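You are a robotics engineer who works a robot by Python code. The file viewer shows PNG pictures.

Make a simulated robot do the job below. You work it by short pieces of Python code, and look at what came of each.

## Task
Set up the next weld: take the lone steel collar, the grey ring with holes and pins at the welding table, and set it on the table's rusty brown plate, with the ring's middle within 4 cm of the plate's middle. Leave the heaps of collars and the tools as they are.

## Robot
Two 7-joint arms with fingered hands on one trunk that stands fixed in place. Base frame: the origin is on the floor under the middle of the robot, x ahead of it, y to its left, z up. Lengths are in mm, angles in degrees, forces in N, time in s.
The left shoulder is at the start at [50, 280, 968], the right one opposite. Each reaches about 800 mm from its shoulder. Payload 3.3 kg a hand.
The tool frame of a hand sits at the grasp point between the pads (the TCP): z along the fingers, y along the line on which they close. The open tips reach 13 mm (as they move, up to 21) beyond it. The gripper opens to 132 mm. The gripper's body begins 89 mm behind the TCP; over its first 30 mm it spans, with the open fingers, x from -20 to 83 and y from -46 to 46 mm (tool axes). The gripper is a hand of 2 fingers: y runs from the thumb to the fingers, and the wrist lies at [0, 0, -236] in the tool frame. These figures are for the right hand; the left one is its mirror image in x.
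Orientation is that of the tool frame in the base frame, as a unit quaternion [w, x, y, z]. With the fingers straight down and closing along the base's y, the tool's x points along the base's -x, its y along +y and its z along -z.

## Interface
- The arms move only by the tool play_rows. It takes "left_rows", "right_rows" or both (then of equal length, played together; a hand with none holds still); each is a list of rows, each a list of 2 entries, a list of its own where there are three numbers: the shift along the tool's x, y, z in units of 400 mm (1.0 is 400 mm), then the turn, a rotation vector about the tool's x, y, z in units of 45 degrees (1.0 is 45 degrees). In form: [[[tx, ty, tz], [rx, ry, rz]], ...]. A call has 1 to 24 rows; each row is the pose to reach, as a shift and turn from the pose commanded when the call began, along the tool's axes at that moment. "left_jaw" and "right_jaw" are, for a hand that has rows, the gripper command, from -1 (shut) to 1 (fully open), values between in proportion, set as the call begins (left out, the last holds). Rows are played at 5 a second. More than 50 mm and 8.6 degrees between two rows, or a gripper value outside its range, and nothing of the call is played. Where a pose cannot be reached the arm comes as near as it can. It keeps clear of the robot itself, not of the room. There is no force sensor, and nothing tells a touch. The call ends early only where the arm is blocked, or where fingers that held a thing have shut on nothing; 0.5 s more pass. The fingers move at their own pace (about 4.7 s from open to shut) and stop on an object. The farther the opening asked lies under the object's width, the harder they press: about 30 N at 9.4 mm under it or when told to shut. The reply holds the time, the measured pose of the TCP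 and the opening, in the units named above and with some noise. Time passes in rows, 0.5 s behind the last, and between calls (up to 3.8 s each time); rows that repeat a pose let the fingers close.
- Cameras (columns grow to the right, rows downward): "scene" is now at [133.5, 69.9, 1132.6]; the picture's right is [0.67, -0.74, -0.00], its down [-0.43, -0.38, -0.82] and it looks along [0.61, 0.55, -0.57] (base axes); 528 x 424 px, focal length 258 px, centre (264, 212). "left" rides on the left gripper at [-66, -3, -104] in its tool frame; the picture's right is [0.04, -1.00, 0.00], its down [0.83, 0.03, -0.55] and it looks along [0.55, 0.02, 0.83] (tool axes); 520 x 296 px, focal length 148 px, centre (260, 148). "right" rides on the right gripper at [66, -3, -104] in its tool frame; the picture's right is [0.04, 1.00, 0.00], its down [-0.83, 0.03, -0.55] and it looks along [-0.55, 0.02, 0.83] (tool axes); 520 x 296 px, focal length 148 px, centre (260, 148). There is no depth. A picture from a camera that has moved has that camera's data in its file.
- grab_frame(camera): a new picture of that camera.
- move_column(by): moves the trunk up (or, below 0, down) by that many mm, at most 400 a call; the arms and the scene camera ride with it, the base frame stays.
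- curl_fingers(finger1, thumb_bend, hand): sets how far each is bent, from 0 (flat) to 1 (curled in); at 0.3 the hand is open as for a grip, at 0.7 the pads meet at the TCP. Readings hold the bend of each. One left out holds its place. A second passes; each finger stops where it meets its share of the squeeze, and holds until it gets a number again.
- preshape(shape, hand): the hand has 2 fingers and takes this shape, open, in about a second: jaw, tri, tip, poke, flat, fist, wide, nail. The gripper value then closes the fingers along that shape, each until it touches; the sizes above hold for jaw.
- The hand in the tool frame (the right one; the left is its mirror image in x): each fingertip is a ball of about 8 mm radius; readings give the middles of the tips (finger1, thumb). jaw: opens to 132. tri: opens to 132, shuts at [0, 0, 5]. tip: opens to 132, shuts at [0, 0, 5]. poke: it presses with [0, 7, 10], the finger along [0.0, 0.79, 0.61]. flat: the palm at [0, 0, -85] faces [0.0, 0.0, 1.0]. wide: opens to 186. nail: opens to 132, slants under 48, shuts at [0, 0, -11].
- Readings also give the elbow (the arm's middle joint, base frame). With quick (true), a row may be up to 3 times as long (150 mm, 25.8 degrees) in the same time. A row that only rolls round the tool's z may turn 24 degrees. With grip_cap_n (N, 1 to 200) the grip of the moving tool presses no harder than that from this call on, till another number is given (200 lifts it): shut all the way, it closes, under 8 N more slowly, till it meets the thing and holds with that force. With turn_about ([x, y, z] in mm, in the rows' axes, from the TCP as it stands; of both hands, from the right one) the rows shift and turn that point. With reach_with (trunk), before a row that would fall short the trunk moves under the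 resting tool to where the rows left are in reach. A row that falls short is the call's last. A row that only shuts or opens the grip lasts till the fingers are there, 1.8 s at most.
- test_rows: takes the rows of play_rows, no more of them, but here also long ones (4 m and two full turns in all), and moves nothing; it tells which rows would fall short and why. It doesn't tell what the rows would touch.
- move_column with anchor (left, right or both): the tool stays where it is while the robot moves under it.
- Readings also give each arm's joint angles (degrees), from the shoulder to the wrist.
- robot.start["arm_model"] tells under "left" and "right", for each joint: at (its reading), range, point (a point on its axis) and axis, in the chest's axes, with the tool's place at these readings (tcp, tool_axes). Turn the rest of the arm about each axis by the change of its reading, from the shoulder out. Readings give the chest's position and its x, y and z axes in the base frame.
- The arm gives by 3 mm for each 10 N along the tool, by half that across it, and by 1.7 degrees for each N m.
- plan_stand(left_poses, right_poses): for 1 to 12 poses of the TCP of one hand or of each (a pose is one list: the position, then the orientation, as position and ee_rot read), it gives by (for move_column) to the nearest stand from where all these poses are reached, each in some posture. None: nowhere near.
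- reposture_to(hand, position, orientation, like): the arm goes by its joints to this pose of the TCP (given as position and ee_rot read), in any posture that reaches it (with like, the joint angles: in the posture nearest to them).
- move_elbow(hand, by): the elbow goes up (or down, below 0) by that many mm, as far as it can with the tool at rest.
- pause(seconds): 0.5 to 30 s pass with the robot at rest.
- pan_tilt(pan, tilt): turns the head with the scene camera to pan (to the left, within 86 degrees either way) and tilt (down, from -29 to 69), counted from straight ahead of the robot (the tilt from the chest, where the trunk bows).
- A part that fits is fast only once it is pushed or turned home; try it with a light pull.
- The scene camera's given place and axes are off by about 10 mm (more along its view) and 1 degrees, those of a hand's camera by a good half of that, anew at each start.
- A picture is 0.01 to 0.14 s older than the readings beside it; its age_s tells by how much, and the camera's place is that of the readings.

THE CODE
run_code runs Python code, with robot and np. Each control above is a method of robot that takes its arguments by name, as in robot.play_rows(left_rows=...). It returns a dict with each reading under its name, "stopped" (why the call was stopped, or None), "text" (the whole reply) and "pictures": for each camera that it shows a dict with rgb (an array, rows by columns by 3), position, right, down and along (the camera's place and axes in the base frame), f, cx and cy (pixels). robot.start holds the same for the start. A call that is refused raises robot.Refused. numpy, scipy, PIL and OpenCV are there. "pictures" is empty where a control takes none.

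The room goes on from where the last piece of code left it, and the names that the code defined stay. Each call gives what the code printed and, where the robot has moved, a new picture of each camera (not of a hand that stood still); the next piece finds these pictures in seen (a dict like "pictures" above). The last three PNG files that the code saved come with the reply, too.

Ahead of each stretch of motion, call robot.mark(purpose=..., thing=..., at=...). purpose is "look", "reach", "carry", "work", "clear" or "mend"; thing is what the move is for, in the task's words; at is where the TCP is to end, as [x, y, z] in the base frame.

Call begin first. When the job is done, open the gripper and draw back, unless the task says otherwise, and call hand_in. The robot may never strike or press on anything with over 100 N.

Request:
begin()

```text
The code runs in /workdir/runs/start0.
time: 0.0
left_position: [327.4, 486.8, 760.3]
left_ee_rot: [-0.002, 0.0, 1.0, 0.0]
left_finger_gap: 132.1
left_shape: jaw
left_bend: [0.3, 0.3]
left_fingertips: [[-0.5, 73.7, 4.6], [-0.5, -75.2, 5.3]]
left_joint angles: [-6.7, 131.5, 0.0, 113.9, -55.6, 28.6, -141.4]
left_elbow: [124.7, 498.3, 1144.5]
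right_position: [279.8, 42.4, 807.5]
right_ee_rot: [-0.001, 0.001, 1.0, -0.001]
right_finger_gap: 131.7
right_shape: jaw
right_bend: [0.3, 0.3]
right_fingertips: [[1.0, 74.3, 4.6], [0.2, -74.6, 4.7]]
right_joint angles: [151.6, -17.1, -108.8, 98.3, -43.1, 44.2, 126.0]
right_elbow: [217.1, -168.7, 1178.7]
trunk travel left (down, up): [-252.0, 509.0]
chest position: [34.6, 1.9, 970.6]
chest axes: [[0.9893, -0.0006, -0.1461], [0.0002, 1.0, -0.0025], [0.1461, 0.0024, 0.9893]]
head pan, tilt: [41.9, 34.9]
at 0 s; pictures: scene, right, left
```

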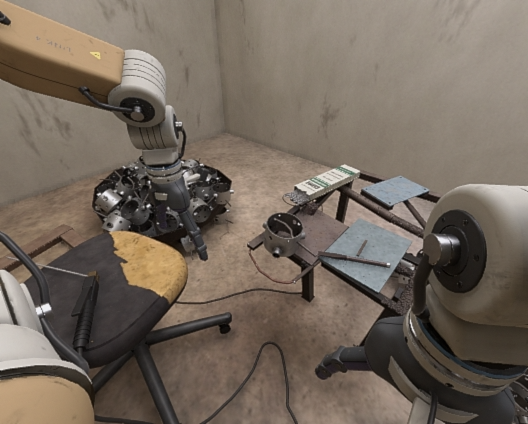

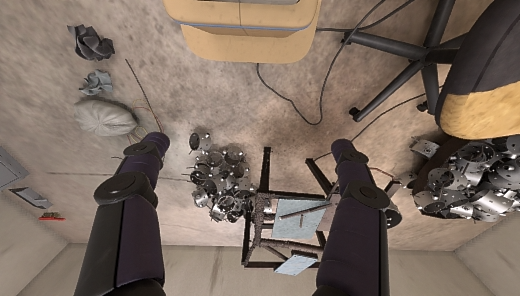

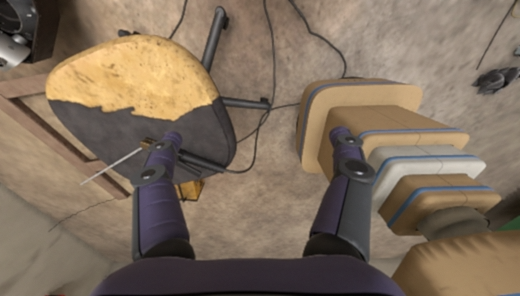

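```python
from PIL import Image
import json
S=robot.start
print(S.keys())
for k,v in S['pictures'].items():
    print(k,{a:(b if a!='rgb' else b.shape) for a,b in v.items()})
print(S['arm_model'])
def crop(p,box,scale,name):
    im=Image.fromarray(np.asarray(p['rgb']).astype(np.uint8)).crop(box)
    im=im.resize((im.width*scale,im.height*scale),Image.LANCZOS); im.save(name)
crop(S['pictures']['scene'],(230,150,450,320),5,'a.png')
crop(S['pictures']['right'],(220,130,440,296),5,'b.png')
```

```text
dict_keys(['stopped', 'text', 'time', 'left_position', 'left_ee_rot', 'left_finger_gap', 'left_shape', 'left_bend', 'left_fingertips', 'left_joint angles', 'left_elbow', 'right_position', 'right_ee_rot', 'right_finger_gap', 'right_shape', 'right_bend', 'right_fingertips', 'right_joint angles', 'right_elbow', 'trunk travel left (down, up)', 'chest position', 'chest axes', 'head pan, tilt', 'pictures', 'arm_model'])
scene {'position': array([ 133.5,   69.9, 1132.6]), 'right': array([ 6.675e-01, -7.446e-01, -4.000e-04]), 'down': array([-0.4283, -0.3835, -0.8182]), 'along': array([ 0.6091,  0.5463, -0.575 ]), 'f': 258.5, 'cx': 264.0, 'cy': 212.0, 'age_s': 0.048, 'rgb': (424, 528, 3)}
right {'position': array([213.9,  41.4, 911.4]), 'right': array([-0.0419,  0.9991, -0.0021]), 'down': array([0.8333, 0.0361, 0.5517]), 'along': array([ 0.5513,  0.0214, -0.8341]), 'f': 148.0, 'cx': 260.0, 'cy': 148.0, 'age_s': 0.021, 'rgb': (296, 520, 3)}
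left {'position': array([394.3, 483.4, 863.9]), 'right': array([-4.160e-02, -9.991e-01,  2.000e-04]), 'down': array([-0.8318,  0.0347,  0.5539]), 'along': array([-0.5534,  0.0228, -0.8326]), 'f': 148.0, 'cx': 260.0, 'cy': 148.0, 'age_s': 0.043, 'rgb': (296, 520, 3)}
{'left': {'at': [-6.73, 131.46, -0.02, 113.88, -55.58, 28.56, -141.37], 'range': [[-66.0, 170.0], [-23.0, 147.0], [-147.0, 147.0], [2.0, 144.0], [-84.0, 84.0], [-115.0, 115.0], [-172.0, 172.0]], 'point': [[16.6, 211.8, 1.1], [16.5, 277.8, 1.3], [23.1, 343.2, 58.9], [66.6, 495.6, 190.1], [253.7, 455.2, 132.3], [283.8, 481.9, 74.1], [292.0, 482.1, 19.7]], 'axis': [[0.0004, -1.0, -0.0024], [0.9935, 0.0006, -0.1139], [-0.0751, -0.7478, -0.6597], [-0.086, 0.6639, -0.7428], [-0.4709, -0.6841, -0.557], [-0.7729, 0.6244, -0.1134], [-0.1484, -0.0041, 0.9889]], 'slides': [False, False, False, False, False, False, False], 'tcp': [318.9, 482.8, -159.6], 'tool_axes': [[-0.9889, 0.0002, -0.1484], [-0.0004, 1.0, 0.0041], [0.1484, 0.0041, -0.9889]]}, 'right': {'at': [151.62, -17.08, -108.82, 98.3, -43.14, 44.25, 126.03], 'range': [[-66.0, 170.0], [-23.0, 147.0], [-147.0, 147.0], [2.0, 144.0], [-84.0, 84.0], [-115.0, 115.0], [-172.0, 172.0]], 'point': [[16.7, -216.6, 0.1], [16.8, -282.6, -0.1], [56.2, -257.1, 73.6], [152.5, -172.0, 234.3], [182.8, 9.0, 154.7], [229.8, 38.3, 110.6], [238.0, 38.5, 56.2]], 'axis': [[0.0004, -1.0, -0.0024], [0.8814, 0.0015, -0.4724], [0.4514, 0.2918, 0.8432], [-0.8791, 0.3071, 0.3644], [0.4687, 0.4195, 0.7774], [-0.5827, 0.8083, -0.0848], [0.1485, 0.0033, -0.9889]], 'slides': [False, False, False, False, False, False, False], 'tcp': [264.9, 39.1, -123.1], 'tool_axes': [[-0.9889, -0.0007, -0.1485], [-0.0012, 1.0, 0.0032], [0.1485, 0.0033, -0.9889]]}}
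at 0 s; pictures: a.png, b.png
```

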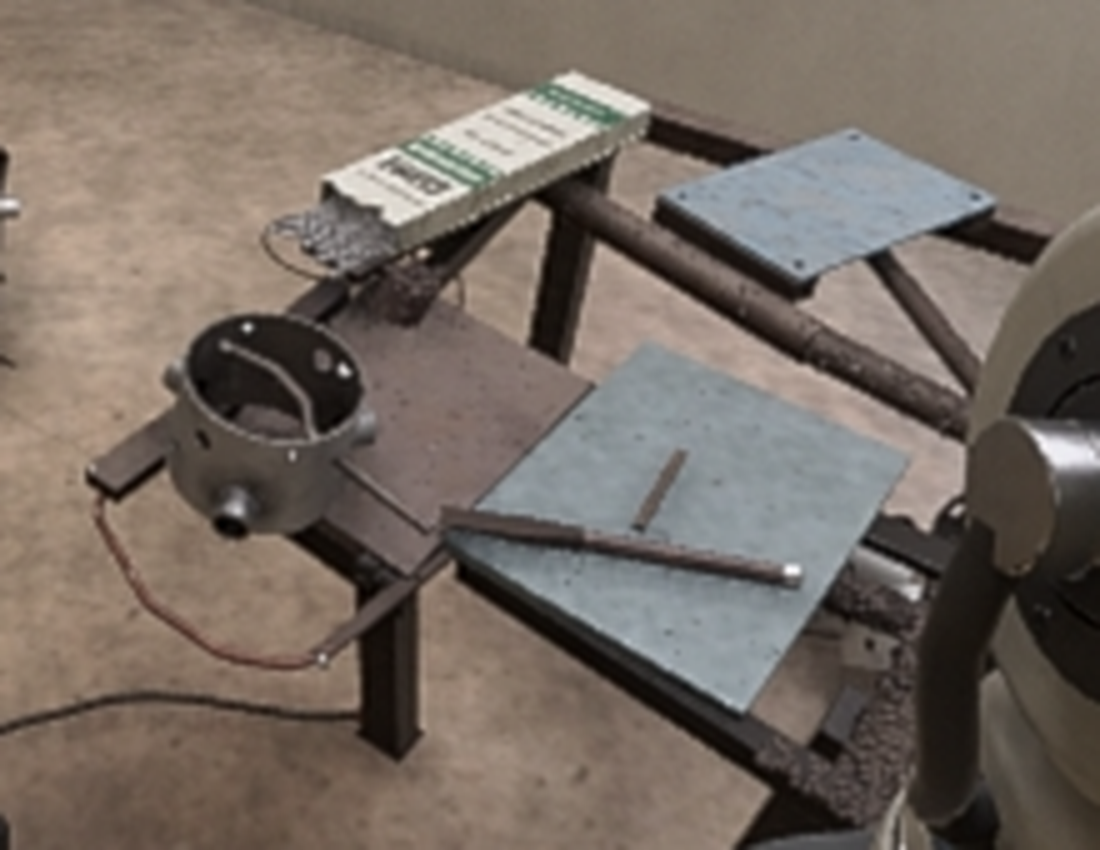

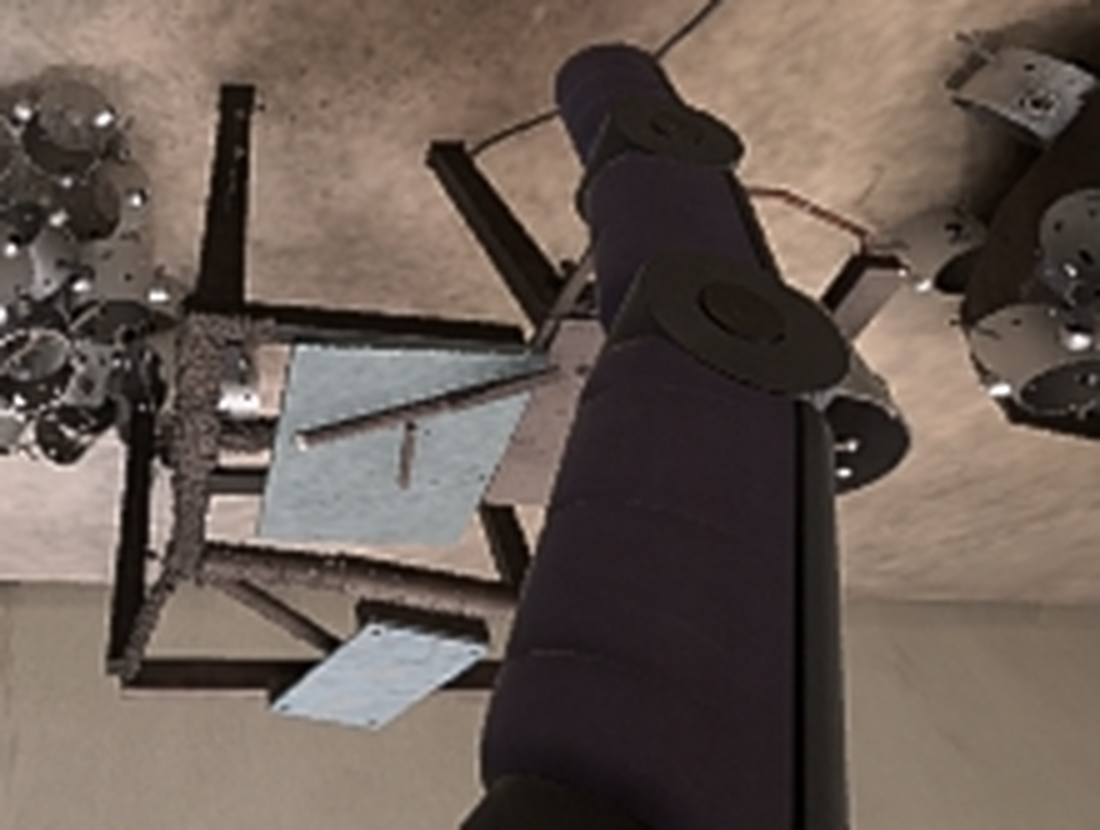

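```python
def ray(p,u,v):
    d=np.array(p['along'])+np.array(p['right'])*(u-p['cx'])/p['f']+np.array(p['down'])*(v-p['cy'])/p['f']
    return np.array(p['position'],float),d/np.linalg.norm(d)
def tri(*obs):
    A=np.zeros((3,3));b=np.zeros(3);R=[]
    for p,u,v in obs:
        o,d=ray(p,u,v);M=np.eye(3)-np.outer(d,d);A+=M;b+=M@o;R.append((o,M))
    x=np.linalg.solve(A,b)
    return x.round(1),[round(float(np.linalg.norm(M@(x-o))),1) for o,M in R]
def onz(p,u,v,z):
    o,d=ray(p,u,v);return (o+d*(z-o[2])/d[2]).round(1)
def proj(p,X):
    d=np.asarray(X,float)-np.array(p['position'])
    w=d@np.array(p['along'])
    return np.stack([p['cx']+p['f']*(d@np.array(p['right']))/w,p['cy']+p['f']*(d@np.array(p['down']))/w],-1)
s0=S['pictures']['scene'];r0=S['pictures']['right']
sc=lambda x,y:(s0,230+x/5,150+y/5)
rc=lambda x,y:(r0,220+x/5,130+y/5)
for n,a,b in [('blue nr',(740,712),(297,346)),('blue fr',(908,455),(258,538)),('blue fl',(650,342),(465,543)),('hammer end',(793,573),(302,440)),('rod far',(682,452),(404,487)),('leg foot',(395,755),(440,150)),('bar end',(90,470),(903,272)),('small plate',(800,263),(377,632)),('small2',(975,199),(283,710)),('small3',(853,137),(372,720))]:
    print(n,tri(sc(*a),rc(*b)))
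def avg(cam,n=8):
    fr=[]
    for i in range(n):
        r=robot.grab_frame(camera=cam);p=r['pictures'][cam];fr.append(np.asarray(p['rgb'],float))
    p=dict(p);p['rgb']=np.mean(fr,0);return p
s1=avg('scene',6)
print(s1['position'],s1['along'])
p=dict(s1);p['rgb']=255*(s1['rgb']/255)**0.7
crop(p,(240,185,360,295),9,'a.png')
```

```text
blue nr (array([667.2, 134.7, 559.9]), [3.7, 3.7])
blue fr (array([932.4, 130.3, 568.6]), [5.9, 5.9])
blue fl (array([931.6, 316. , 570.7]), [0.6, 0.6])
hammer end (array([783.4, 151.2, 562.7]), [3.0, 3.0])
rod far (array([832.7, 243.3, 571.9]), [3.6, 3.6])
leg foot (array([881.7, 432.3,  31.9]), [6.3, 6.3])
bar end (array([569. , 529.1, 562.5]), [1.4, 1.4])
small plate (array([1102. ,  266.8,  578.1]), [4.2, 4.2])
small2 (array([1263.5,  186.1,  596.5]), [6.7, 6.7])
small3 (array([1351.3,  306.9,  578. ]), [6.9, 6.9])
[ 133.5   69.9 1132.6] [ 0.6091  0.5463 -0.575 ]
at 0 s; pictures: a.png
```

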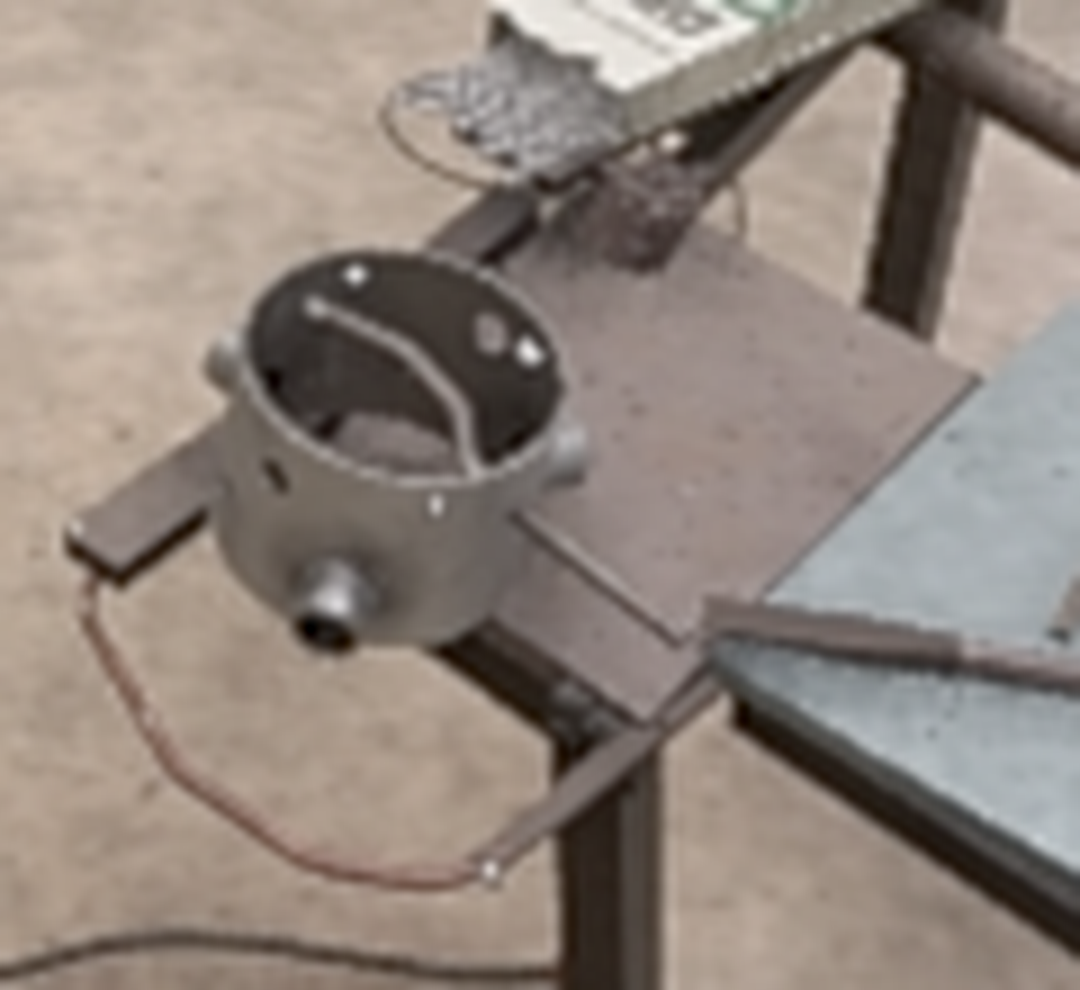

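```python
from scipy.optimize import least_squares
import cv2
c9=lambda x,y:(s1,240+x/9,185+y/9)
for n,a in [('nr',(645,725)),('fr',(980,378)),('far edge',(720,228)),('near edge',(490,615)),('left edge',(510,262)),('left2',(335,430)),('pin tip',(680,640)),('pin root',(515,510)),('barend',(75,535)),('barend2',(120,568))]:
    print(n,onz(*c9(*a),555))
rim=[(243,345),(262,293),(310,260),(370,249),(440,258),(510,292),(555,345),(565,395),(545,440),(490,475),(430,483),(360,468),(290,425),(255,380)]
for z in (620,630,640,650,660):
    P=np.array([onz(*c9(*a),z) for a in rim])
    f=least_squares(lambda q:np.hypot(P[:,0]-q[0],P[:,1]-q[1])-q[2],[650,450,60])
    print(z,f.x.round(1),np.abs(f.fun).max().round(1))
for z in (550,560):
  print([onz(*c9(*a),z) for a in [(215,530),(245,590),(400,645),(450,637),(490,610)]])
def topview(p,z,x0,x1,y0,y1,s,name,g=0.75):
    xs=np.arange(x1,x0,-1/s);ys=np.arange(y1,y0,-1/s)
    X,Y=np.meshgrid(xs,ys,indexing='ij')
    uv=proj(p,np.stack([X,Y,np.full_like(X,z)],-1)).astype(np.float32)
    im=cv2.remap((255*(np.asarray(p['rgb'])/255)**g).astype(np.uint8),uv[...,0]-.5,uv[...,1]-.5,cv2.INTER_CUBIC)
    for x in range(int(np.ceil(x0/50)*50),x1,50):
        cv2.line(im,(0,int((x1-x)*s)),(im.shape[1],int((x1-x)*s)),(0,255,255),1);cv2.putText(im,str(x),(2,int((x1-x)*s)-2),0,.45,(255,255,0),1)
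    for y in range(int(np.ceil(y0/50)*50),y1,50):
        cv2.line(im,(int((y1-y)*s),0),(int((y1-y)*s),im.shape[0]),(0,255,255),1);cv2.putText(im,str(y),(int((y1-y)*s)+2,12),0,.45,(255,255,0),1)
    Image.fromarray(im).save(name)
topview(s1,555,500,1000,150,650,2,'a.png')
r1=avg('right',6)
p=dict(r1);p['rgb']=255*(r1['rgb']/255)**0.7
crop(p,(340,160,430,250),10,'b.png')
```

```text
nr [632.6 325.5 555. ]
fr [878.9 329.2 555. ]
far edge [900.3 462.7 555. ]
near edge [640.2 395.  555. ]
left edge [818.6 515.8 555. ]
left2 [682.3 500.2 555. ]
pin tip [674.3 338.5 555. ]
pin root [691.1 421.  555. ]
barend [572.4 533.  555. ]
barend2 [570.7 508.5 555. ]
620 [668.7 459.   62.1] 7.1
630 [658.2 451.4  60.9] 6.9
640 [647.7 443.8  59.7] 6.8
650 [637.3 436.2  58.5] 6.6
660 [626.9 428.6  57.3] 6.6
[array([612.7, 500.3, 550. ]), array([596.2, 470.9, 550. ]), array([611.6, 412.4, 550. ]), array([626.4, 401.7, 550. ]), array([646.6, 399.3, 550. ])]
[array([604.5, 492.9, 560. ]), array([588.2, 464.1, 560. ]), array([603.4, 406.5, 560. ]), array([617.9, 396. , 560. ]), array([637.8, 393.6, 560. ])]
at 0 s; pictures: a.png, b.png
```

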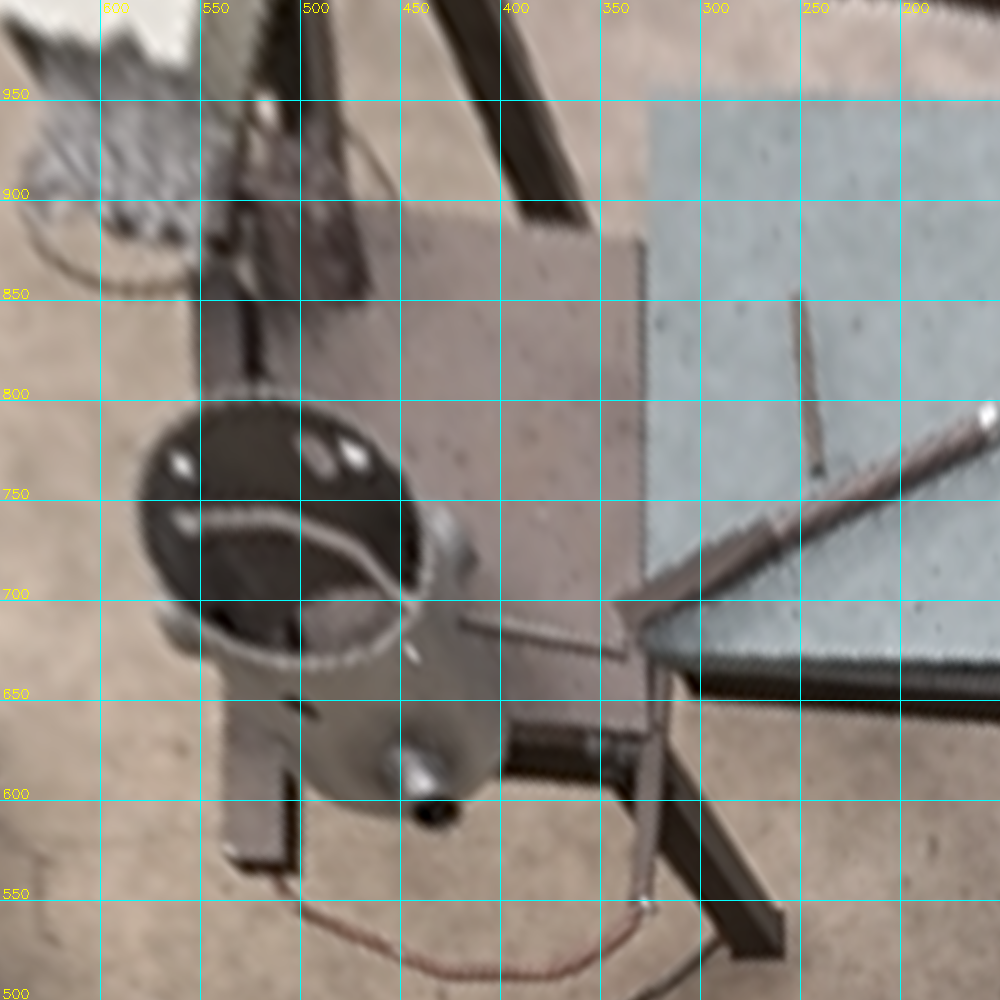

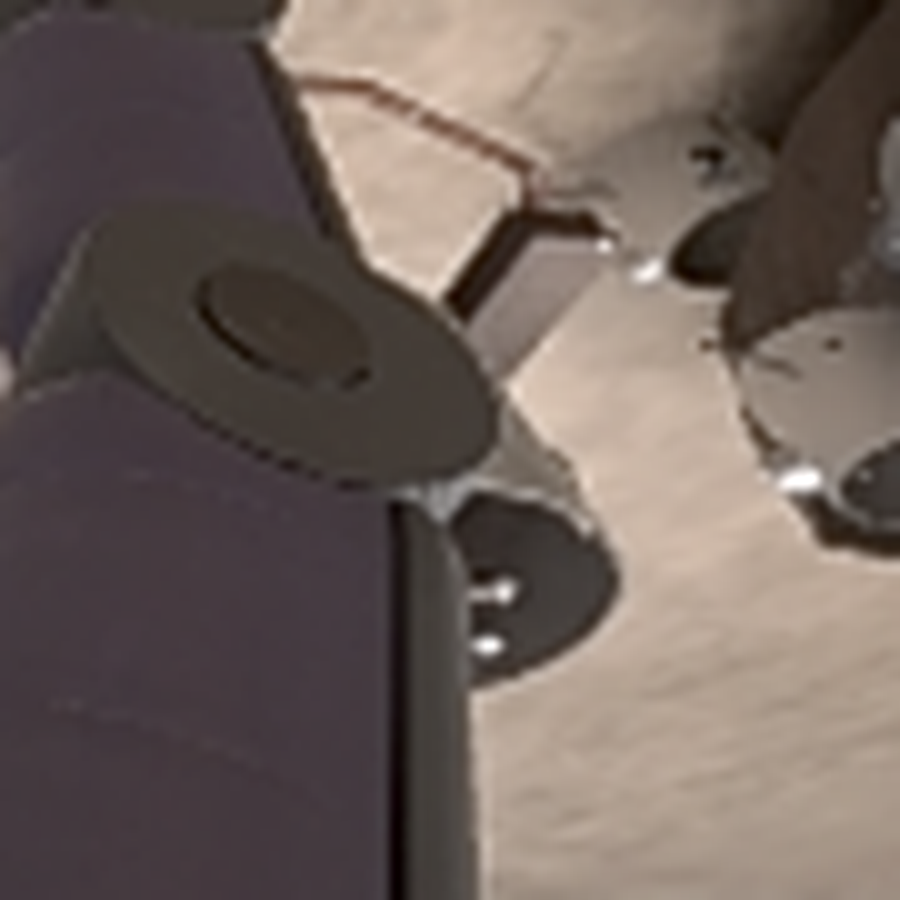

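```python
from scipy.spatial.transform import Rotation as Rot, Slerp
def Rtool(yaw,lean):
    R0=np.array([[-1,0,0],[0,1,0],[0,0,-1.]]).T
    return Rot.from_euler('z',yaw,degrees=True).as_matrix()@Rot.from_euler('y',-lean,degrees=True).as_matrix()@R0
def q_of(R):
    q=Rot.from_matrix(R).as_quat();return [q[3],q[0],q[1],q[2]]
def R_of(q): return Rot.from_quat([q[1],q[2],q[3],q[0]]).as_matrix()
print(Rtool(0,30).round(2))
for yaw in (0,20,40):
  for lean in (0,15,30,45,60):
    q=[float(a) for a in q_of(Rtool(yaw,lean))]
    r=robot.plan_stand(left_poses=[[655,455,620]+q,[655,455,720]+q,[762,425,620]+q,[762,425,690]+q])
    print(yaw,lean,r['text'][:300])
p=dict(s1);p['rgb']=255*(s1['rgb']/255)**0.7
crop(p,(85,150,245,260),7,'a.png')
p=dict(r1);p['rgb']=255*(r1['rgb']/255)**0.7
crop(p,(400,125,520,230),8,'b.png')
crop(p,(175,125,265,230),9,'c.png')
```

```text
[[-0.87  0.    0.5 ]
 [ 0.    1.    0.  ]
 [-0.5   0.   -0.87]]
0 0 by: None
0 15 by: None
0 30 by: None
0 45 by: -200.0
0 60 by: -200.0
20 0 by: None
20 15 by: None
20 30 by: None
20 45 by: -200.0
20 60 by: -200.0
40 0 by: None
40 15 by: None
40 30 by: None
40 45 by: None
40 60 by: -200.0
at 0 s; pictures: scene, a.png, b.png, c.png
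```

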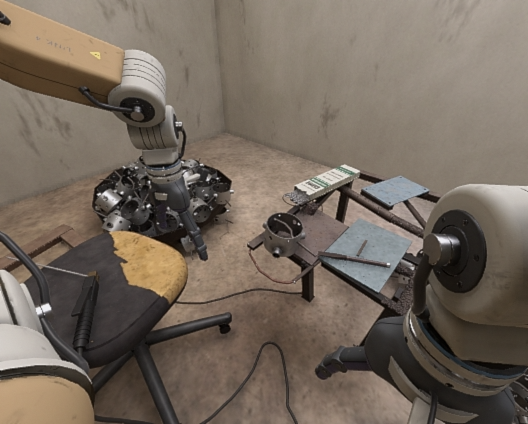

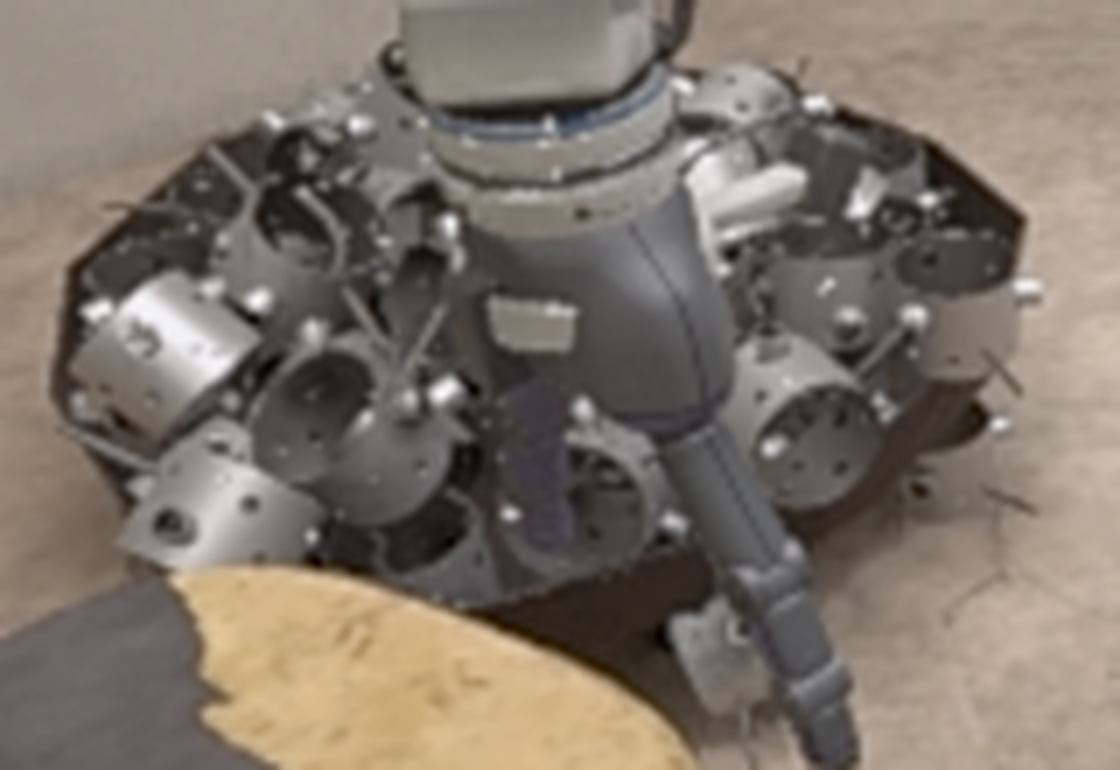

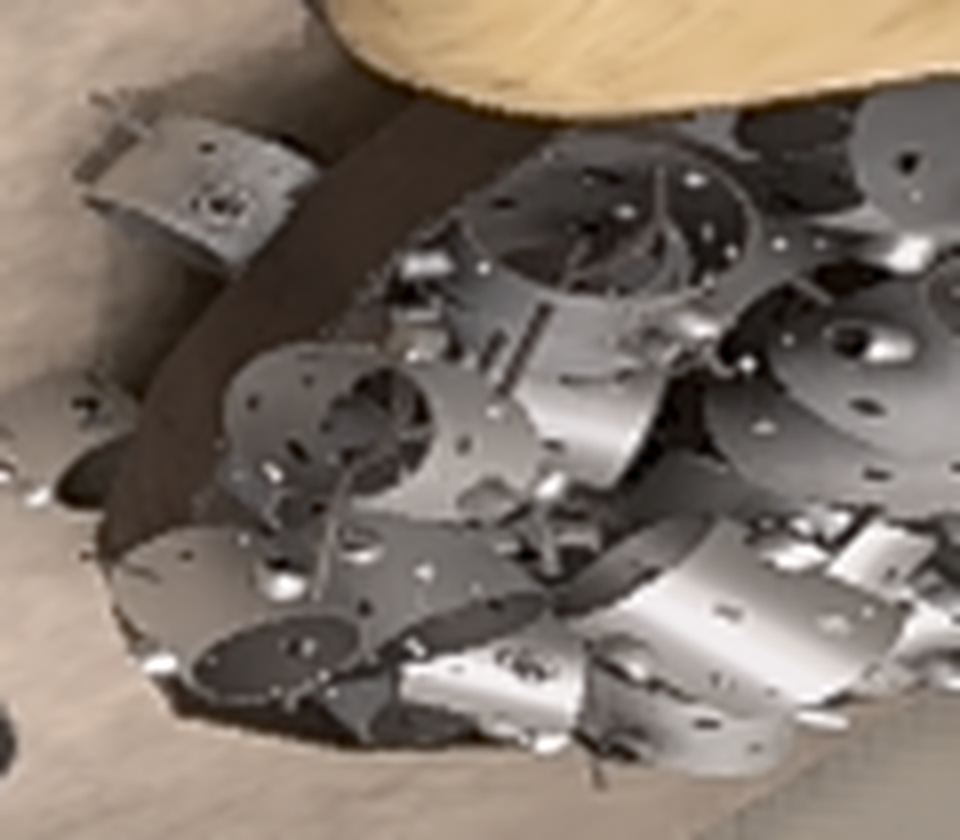

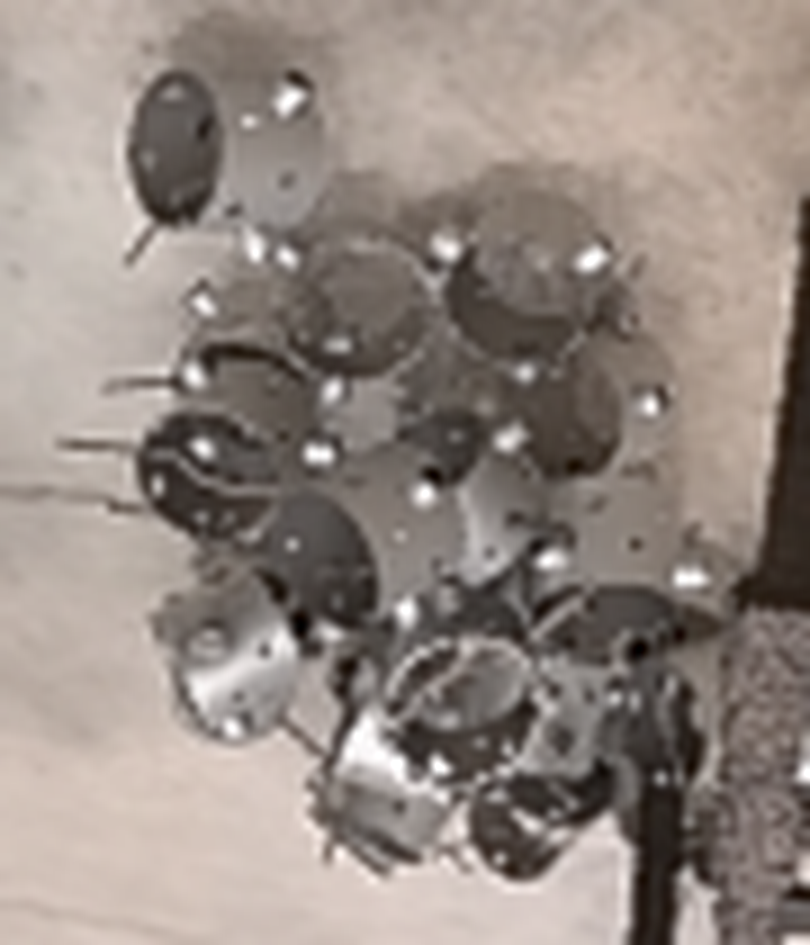

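```python
r10=lambda x,y:(r1,340+x/10,160+y/10)
print('wire end',tri(c9(315,306),r10(502,592)))
print('dot',tri(c9(355,272),r10(486,645)))
rimR=[(470,490),(530,497),(590,530),(620,580),(595,630),(540,668),(475,688)]
def circ(q,n=720):
    c=np.array(q[:3]);R=Rot.from_rotvec([q[4],q[5],0]).as_matrix()
    t=np.linspace(0,2*np.pi,n)
    return c+(R@np.stack([q[3]*np.cos(t),q[3]*np.sin(t),0*t])).T
def res(q,obs):
    C=circ(q,3000);out=[];cache={}
    for p,u,v in obs:
        if id(p) not in cache: cache[id(p)]=proj(p,C)
        out.append(np.min(np.linalg.norm(cache[id(p)]-[u,v],axis=1)))
    return np.array(out)
obs=[c9(*a) for a in rim]+[r10(*a) for a in rimR]
f=least_squares(lambda q:res(q,obs),[650,450,640,60,0.01,0.01],diff_step=1e-3,x_scale=[1,1,1,1,.02,.02]);print(f.x.round(2),f.fun.round(1))
f=least_squares(lambda q:res(list(q)+[0,0],obs),[650,450,640,60],diff_step=1e-3);print(f.x.round(2),f.fun.round(1))
l0=S['pictures']['left']
print('chair holder tip',tri((s0,93,273),(l0,146,143)), 'yellow edge',tri((s0,168,301),(l0,217,100)))
def rows_to(pos0,R0,wps,maxd=40,maxa=7.5,ease=True):
    # wps: list of (pos,R); one smooth pass through them
    P=[np.array(pos0,float)]+[np.array(w[0],float) for w in wps];Rs=[R0]+[w[1] for w in wps]
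    L=[0]
    for i in range(1,len(P)):
        L.append(L[-1]+max(np.linalg.norm(P[i]-P[i-1])/maxd,np.degrees(Rot.from_matrix(Rs[i-1].T@Rs[i]).magnitude())/maxa,1e-3))
    n=max(1,int(np.ceil(L[-1])))
    s=np.linspace(0,L[-1],n+1)[1:];s[-1]=L[-1]
    sl=Slerp(L,Rot.from_matrix(np.array(Rs)));rows=[]
    for t in s:
        p=np.array([np.interp(t,L,[x[k] for x in P]) for k in range(3)]);R=sl(t).as_matrix()
        rows.append([(R0.T@(p-P[0])/400).tolist(),(np.degrees(Rot.from_matrix(R0.T@R).as_rotvec())/45).tolist()])
    return rows
pL=np.array(S['left_position']);RL=R_of(S['left_ee_rot'])
for tgt,yaw,lean in [([520,420,760],20,50),([560,425,760],20,50),([590,430,760],20,50),([590,430,800],20,50)]:
    print(tgt,robot.test_rows(left_rows=rows_to(pL,RL,[(tgt,Rtool(yaw,lean))]))['text'])
```

```text
wire end (array([662. , 493.3, 630.5]), [2.0, 2.0])
dot (array([675.4, 486.6, 641.5]), [1.5, 1.5])
[6.4143e+02 4.3796e+02 6.4611e+02 5.4740e+01 2.0000e-01 0.0000e+00] [0.6 0.3 0.  0.1 0.  0.1 0.  0.1 0.1 0.1 0.2 0.2 0.1 0.3 0.6 0.1 0.4 0.3
 0.2 0.1 0.2]
[628.01 427.85 659.58  55.92] [0.2 1.1 1.6 1.3 0.5 0.8 1.9 1.  0.7 1.7 1.6 0.7 0.8 1.2 1.  0.1 1.9 0.9
 0.5 0.8 0.2]
chair holder tip (array([188.5, 814.9, 519. ]), [8.5, 8.5]) yellow edge (array([294.1, 594.9, 484.2]), [2.2, 2.2])
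[520, 420, 760] every row is in reach
left fingertips at the last pose, as now bent (base frame): [[498.0, 490.0, 760.0], [549.0, 350.0, 760.0]]
[560, 425, 760] every row is in reach
left fingertips at the last pose, as now bent (base frame): [[538.0, 495.0, 760.0], [589.0, 355.0, 761.0]]
[590, 430, 760] every row is in reach
left fingertips at the last pose, as now bent (base frame): [[568.0, 500.0, 761.0], [619.0, 360.0, 761.0]]
[590, 430, 800] every row is in reach
left fingertips at the last pose, as now bent (base frame): [[568.0, 500.0, 801.0], [619.0, 360.0, 801.0]]
at 0 s; pictures: scene
```

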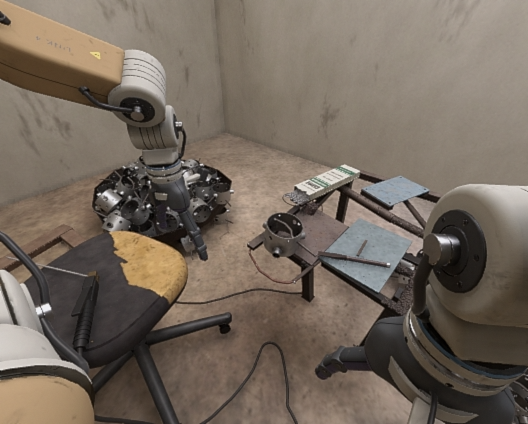

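```python
tgt=[545,410,755];Rc=Rtool(20,50)
robot.mark(purpose='reach',thing='lone steel collar',at=tgt)
r=robot.play_rows(left_rows=rows_to(pL,RL,[(tgt,Rc)],maxd=30,maxa=6),left_jaw=1)
print(r['text'])
pc=np.array(tgt,float)
```

```text
time: 3.0
left_position: [544.2, 409.9, 757.5]
left_ee_rot: [0.418, -0.155, 0.892, 0.072]
left_finger_gap: 132.1
left_shape: jaw
left_bend: [0.3, 0.3]
left_fingertips: [[-0.5, 73.7, 4.6], [-0.5, -75.2, 5.3]]
left_joint angles: [-43.0, 136.4, 34.1, 118.0, -48.9, -38.0, -96.9]
left_elbow: [236.0, 469.5, 1087.9]
right_position: [280.0, 42.7, 807.3]
right_ee_rot: [-0.001, 0.001, 1.0, -0.002]
right_finger_gap: 131.7
right_shape: jaw
right_bend: [0.3, 0.3]
right_fingertips: [[1.0, 74.3, 4.6], [0.2, -74.6, 4.7]]
right_joint angles: [151.6, -17.3, -108.8, 98.1, -43.2, 44.4, 126.0]
right_elbow: [221.0, -167.6, 1180.9]
left joints allow a turn about the tool's z of: [80.0, -270.0]
trunk travel left (down, up): [-252.0, 509.0]
chest position: [35.1, 1.5, 970.7]
chest axes: [[0.9892, -0.0003, -0.1465], [0.0, 1.0, -0.0021], [0.1465, 0.002, 0.9892]]
head pan, tilt: [41.9, 34.9]
at 3 s; pictures: scene, left
```

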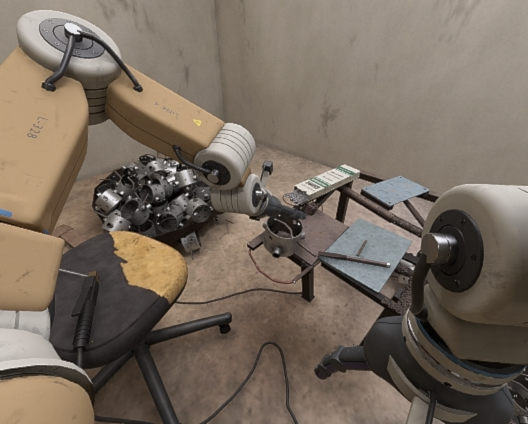

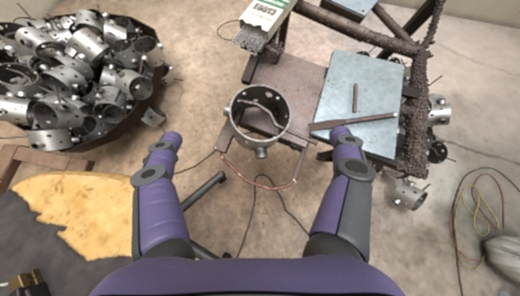

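```python
l1=avg('left',8)
print({a:b for a,b in l1.items() if a!='rgb'})
p=dict(l1);p['rgb']=255*(l1['rgb']/255)**0.8
crop(p,(205,30,345,180),7,'a.png')
topview(l1,555,500,1000,150,650,2,'b.png')
```

```text
{'position': array([509. , 394.7, 875.8]), 'right': array([ 0.3124, -0.9495, -0.0305]), 'down': array([-0.913 , -0.2913, -0.2859]), 'along': array([ 0.2625,  0.1171, -0.9578]), 'f': 148.0, 'cx': 260.0, 'cy': 148.0, 'age_s': 0.021}
at 3 s; pictures: a.png, b.png
```

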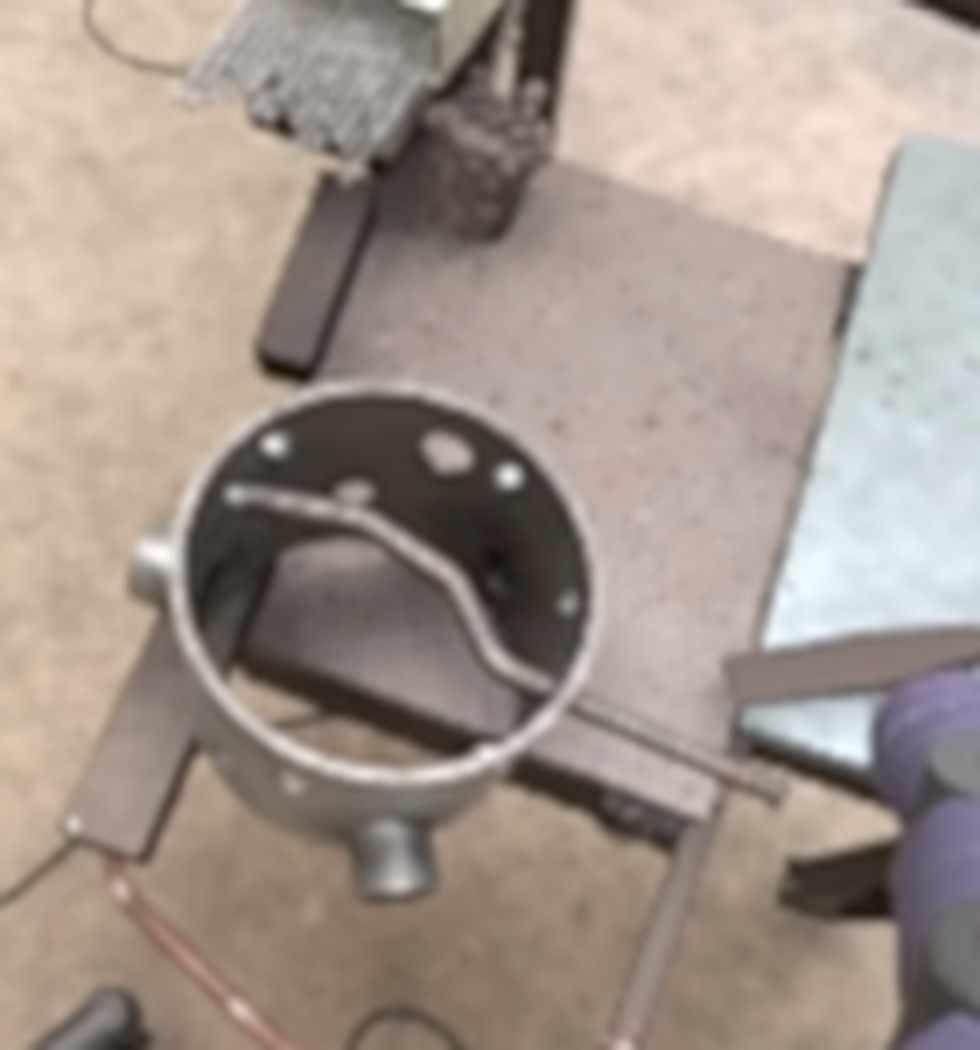

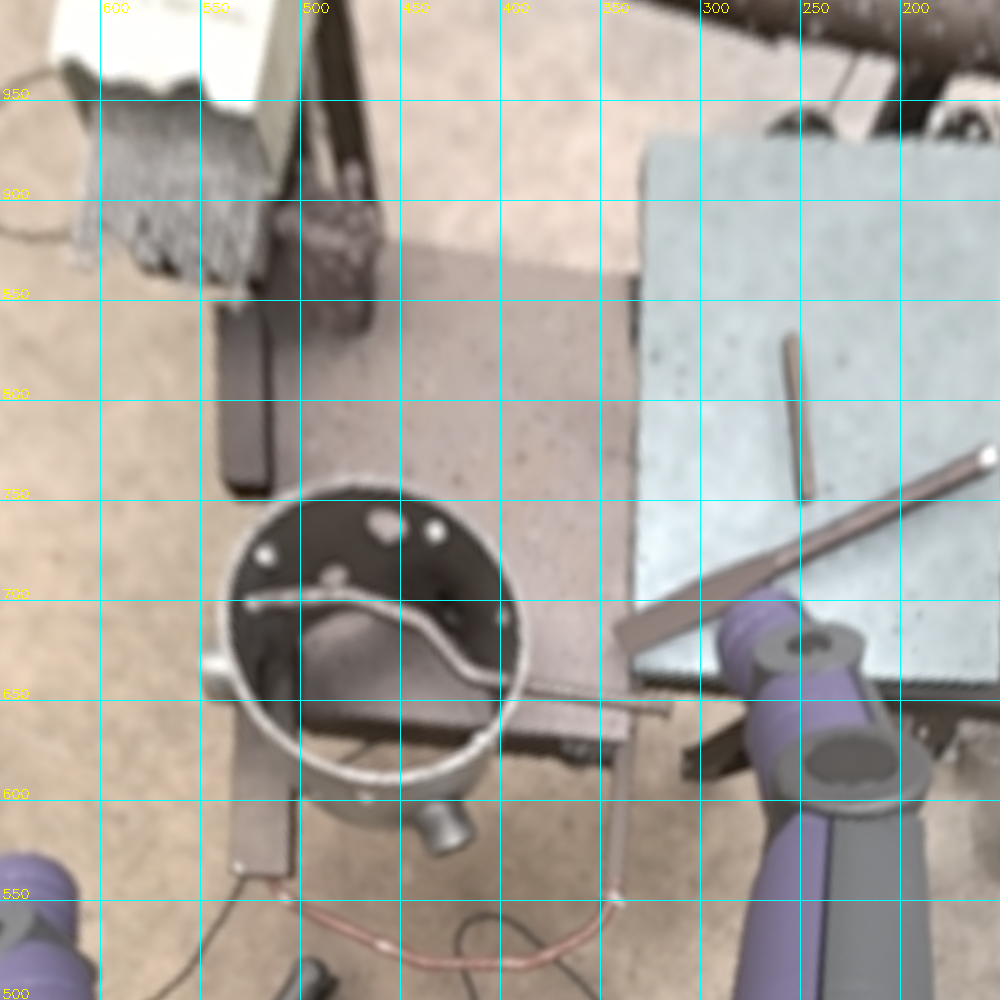

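```python
l7=lambda x,y:(l1,205+x/7,30+y/7)
pairs={'wire end':((315,306),(235,493)),'dot':((355,272),(273,443)),'dot2':((530,350),(509,476)),'hole':((490,335),(447,451)),'pin tip':((680,640),(782,795)),'front stub':((325,628),(397,890)),'left stub':((215,362),(138,568)),'bar end':((76,533),(73,824)),'rod end':((490,870),(624,1045)),'plate nr':((645,725),(706,820)),'plate fr':((980,378),(852,265)),'file tip':((708,598),(724,660)),'dot3':((435,503),(485,752)),'lump':((660,268),(500,238))}
for n,(a,b) in pairs.items(): print(n,tri(c9(*a),l7(*b)))
print('blue fl',tri(sc(650,342),l7(908,133)),tri(rc(465,543),l7(908,133)))
print('bar end',tri(rc(903,272),l7(73,824)),'wire',tri(r10(502,592),l7(235,493)))
rimL=[(176,570),(195,490),(250,425),(320,392),(390,386),(470,405),(540,455),(585,525),(598,600),(580,680),(530,738),(460,772),(390,778),(310,755),(240,705),(192,640)]
for ob in ([c9(*a) for a in rim]+[l7(*a) for a in rimL],[r10(*a) for a in rimR]+[l7(*a) for a in rimL]):
    f=least_squares(lambda q:res(list(q[:4])+[q[4]-1,q[5]-1],ob),[645,445,640,56,1.2,1.01],diff_step=1e-4,x_scale=[1,1,1,1,.02,.02]);print(f.x.round(3).tolist(),f.fun.round(1))
for yaw in (0,10,20,30,40):
  for lean in (40,45,50,55,60):
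    q=[float(a) for a in q_of(Rtool(yaw,lean))]
    r=robot.plan_stand(left_poses=[[645,450,610]+q,[645,450,680]+q,[757,422,600]+q,[757,422,660]+q])
    print(yaw,lean,r['text'][:300])
```

```text
wire end (array([652.7, 490.5, 635.8]), [1.8, 1.8])
dot (array([661. , 480.1, 651. ]), [2.3, 2.3])
dot2 (array([686. , 421.8, 630.1]), [3.9, 3.9])
hole (array([692.3, 442.2, 623.5]), [2.9, 2.9])
pin tip (array([633.3, 322. , 593.4]), [4.3, 4.3])
front stub (array([574.1, 419.6, 580.7]), [2.4, 2.4])
left stub (array([639. , 524.4, 601.1]), [0.4, 0.4])
bar end (array([565.1, 526. , 565.4]), [0.9, 0.9])
rod end (array([558.5, 338. , 537.2]), [3.8, 3.8])
plate nr (array([637.7, 331.9, 544.2]), [4.0, 4.0])
plate fr (array([877.6, 331.3, 548.5]), [6.1, 6.1])
file tip (array([689. , 341.7, 559.3]), [4.6, 4.6])
dot3 (array([609.2, 404.7, 620.7]), [3.9, 3.9])
lump (array([844.4, 463.9, 556.8]), [7.3, 7.3])
blue fl (array([950.5, 323. , 549.5]), [6.9, 6.9]) (array([936.3, 322.9, 560.5]), [7.7, 7.7])
bar end (array([565.7, 525.2, 566.4]), [1.7, 1.7]) wire (array([656.5, 490.7, 632.9]), [4.0, 4.0])
[636.791, 440.176, 645.91, 53.949, 1.21, 1.023] [0.6 0.5 0.  0.5 1.2 1.8 2.  1.7 1.  0.3 0.  0.5 0.9 0.9 0.6 0.1 0.6 0.7
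 0.6 0.4 0.5 0.7 1.  0.5 0.3 0.1 0.4 0.3 0.3 0.8]
[634.336, 440.141, 649.034, 52.355, 1.177, 1.009] [0.7 0.7 1.8 1.9 0.7 0.4 0.8 0.7 0.4 0.2 0.1 0.  0.1 0.1 0.4 0.5 0.1 0.3
 0.5 0.5 0.2 0.  0.6]
0 40 by: None
0 45 by: -200.0
0 50 by: -200.0
0 55 by: -200.0
0 60 by: -200.0
10 40 by: -200.0
10 45 by: -200.0
10 50 by: -200.0
10 55 by: -200.0
10 60 by: -200.0
20 40 by: -200.0
20 45 by: -200.0
20 50 by: -200.0
20 55 by: -200.0
20 60 by: -200.0
30 40 by: None
30 45 by: -200.0
30 50 by: -200.0
30 55 by: -200.0
30 60 by: -200.0
40 40 by: None
40 45 by: None
40 50 by: -200.0
40 55 by: -200.0
40 60 by: -200.0
at 3 s; pictures: scene
```

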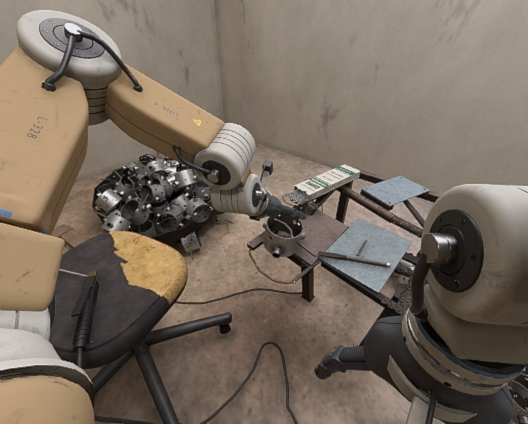

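```python
robot.mark(purpose='reach',thing='lone steel collar',at=[545,410,755])
r=robot.move_column(by=-220,anchor='left')
print(r['text'])
```

```text
time: 7.0
left_position: [543.7, 409.7, 759.6]
left_ee_rot: [0.418, -0.155, 0.892, 0.072]
left_finger_gap: 132.1
left_shape: jaw
left_bend: [0.3, 0.3]
left_fingertips: [[-0.5, 73.7, 4.6], [-0.5, -75.2, 5.3]]
left_joint angles: [6.6, 134.8, 46.5, 117.5, -74.0, -1.5, -100.8]
left_elbow: [176.8, 473.3, 948.5]
right_position: [281.5, 42.1, 565.7]
right_ee_rot: [-0.048, 0.0, 0.999, -0.001]
right_finger_gap: 131.7
right_shape: jaw
right_bend: [0.3, 0.3]
right_fingertips: [[1.0, 74.3, 4.6], [0.2, -74.6, 4.7]]
right_joint angles: [145.3, -16.6, -87.7, 98.7, -73.6, 34.2, 121.0]
right_elbow: [327.6, -168.7, 889.7]
trunk travel left (down, up): [-32.0, 729.0]
chest position: [83.8, 1.4, 749.2]
chest axes: [[0.9211, -0.0008, -0.3893], [0.0, 1.0, -0.002], [0.3893, 0.0019, 0.9211]]
head pan, tilt: [41.9, 34.9]
at 7 s; pictures: scene, right
```

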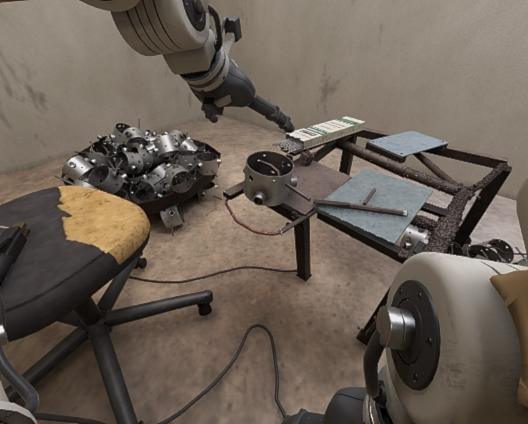

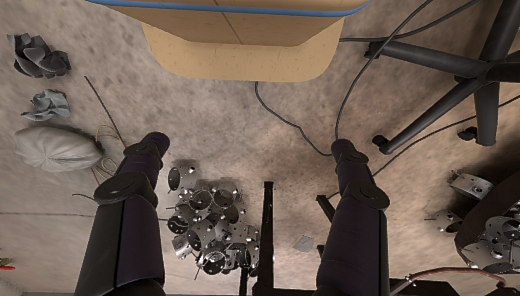

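```python
s2=avg('scene',8);l2=avg('left',6)
print({a:b for a,b in s2.items() if a!='rgb'})
print({a:b for a,b in l2.items() if a!='rgb'})
p=dict(s2);p['rgb']=255*(s2['rgb']/255)**0.65
crop(p,(215,125,360,245),8,'a.png')
crop(p,(180,60,310,150),8,'b.png')
R=R_of(r['left_ee_rot']);P=np.array(r['left_position'])
for t in r['left_fingertips']:
    X=P+R@np.array(t);print(X,(proj(s2,X)-[180,60])*8,proj(l2,X))
```

```text
{'position': array([209.6,  68.9, 902.1]), 'right': array([ 0.6676, -0.7445, -0.0017]), 'down': array([-0.4295, -0.3833, -0.8177]), 'along': array([ 0.6081,  0.5467, -0.5756]), 'f': 258.5, 'cx': 264.0, 'cy': 212.0, 'age_s': 0.043}
{'position': array([507.7, 395.5, 877. ]), 'right': array([ 0.3143, -0.9488, -0.0316]), 'down': array([-0.9129, -0.2929, -0.2839]), 'along': array([ 0.2601,  0.1181, -0.9584]), 'f': 148.0, 'cx': 260.0, 'cy': 148.0, 'age_s': 0.038}
[522.50443649 480.38847255 756.95652968] [268.95215054 496.93363768] [177.23775084 143.06558571]
[573.16764496 340.37111206 756.67712518] [858.42281577 571.26220165] [350.19262464 136.87543805]
at 7 s; pictures: a.png, b.png
```

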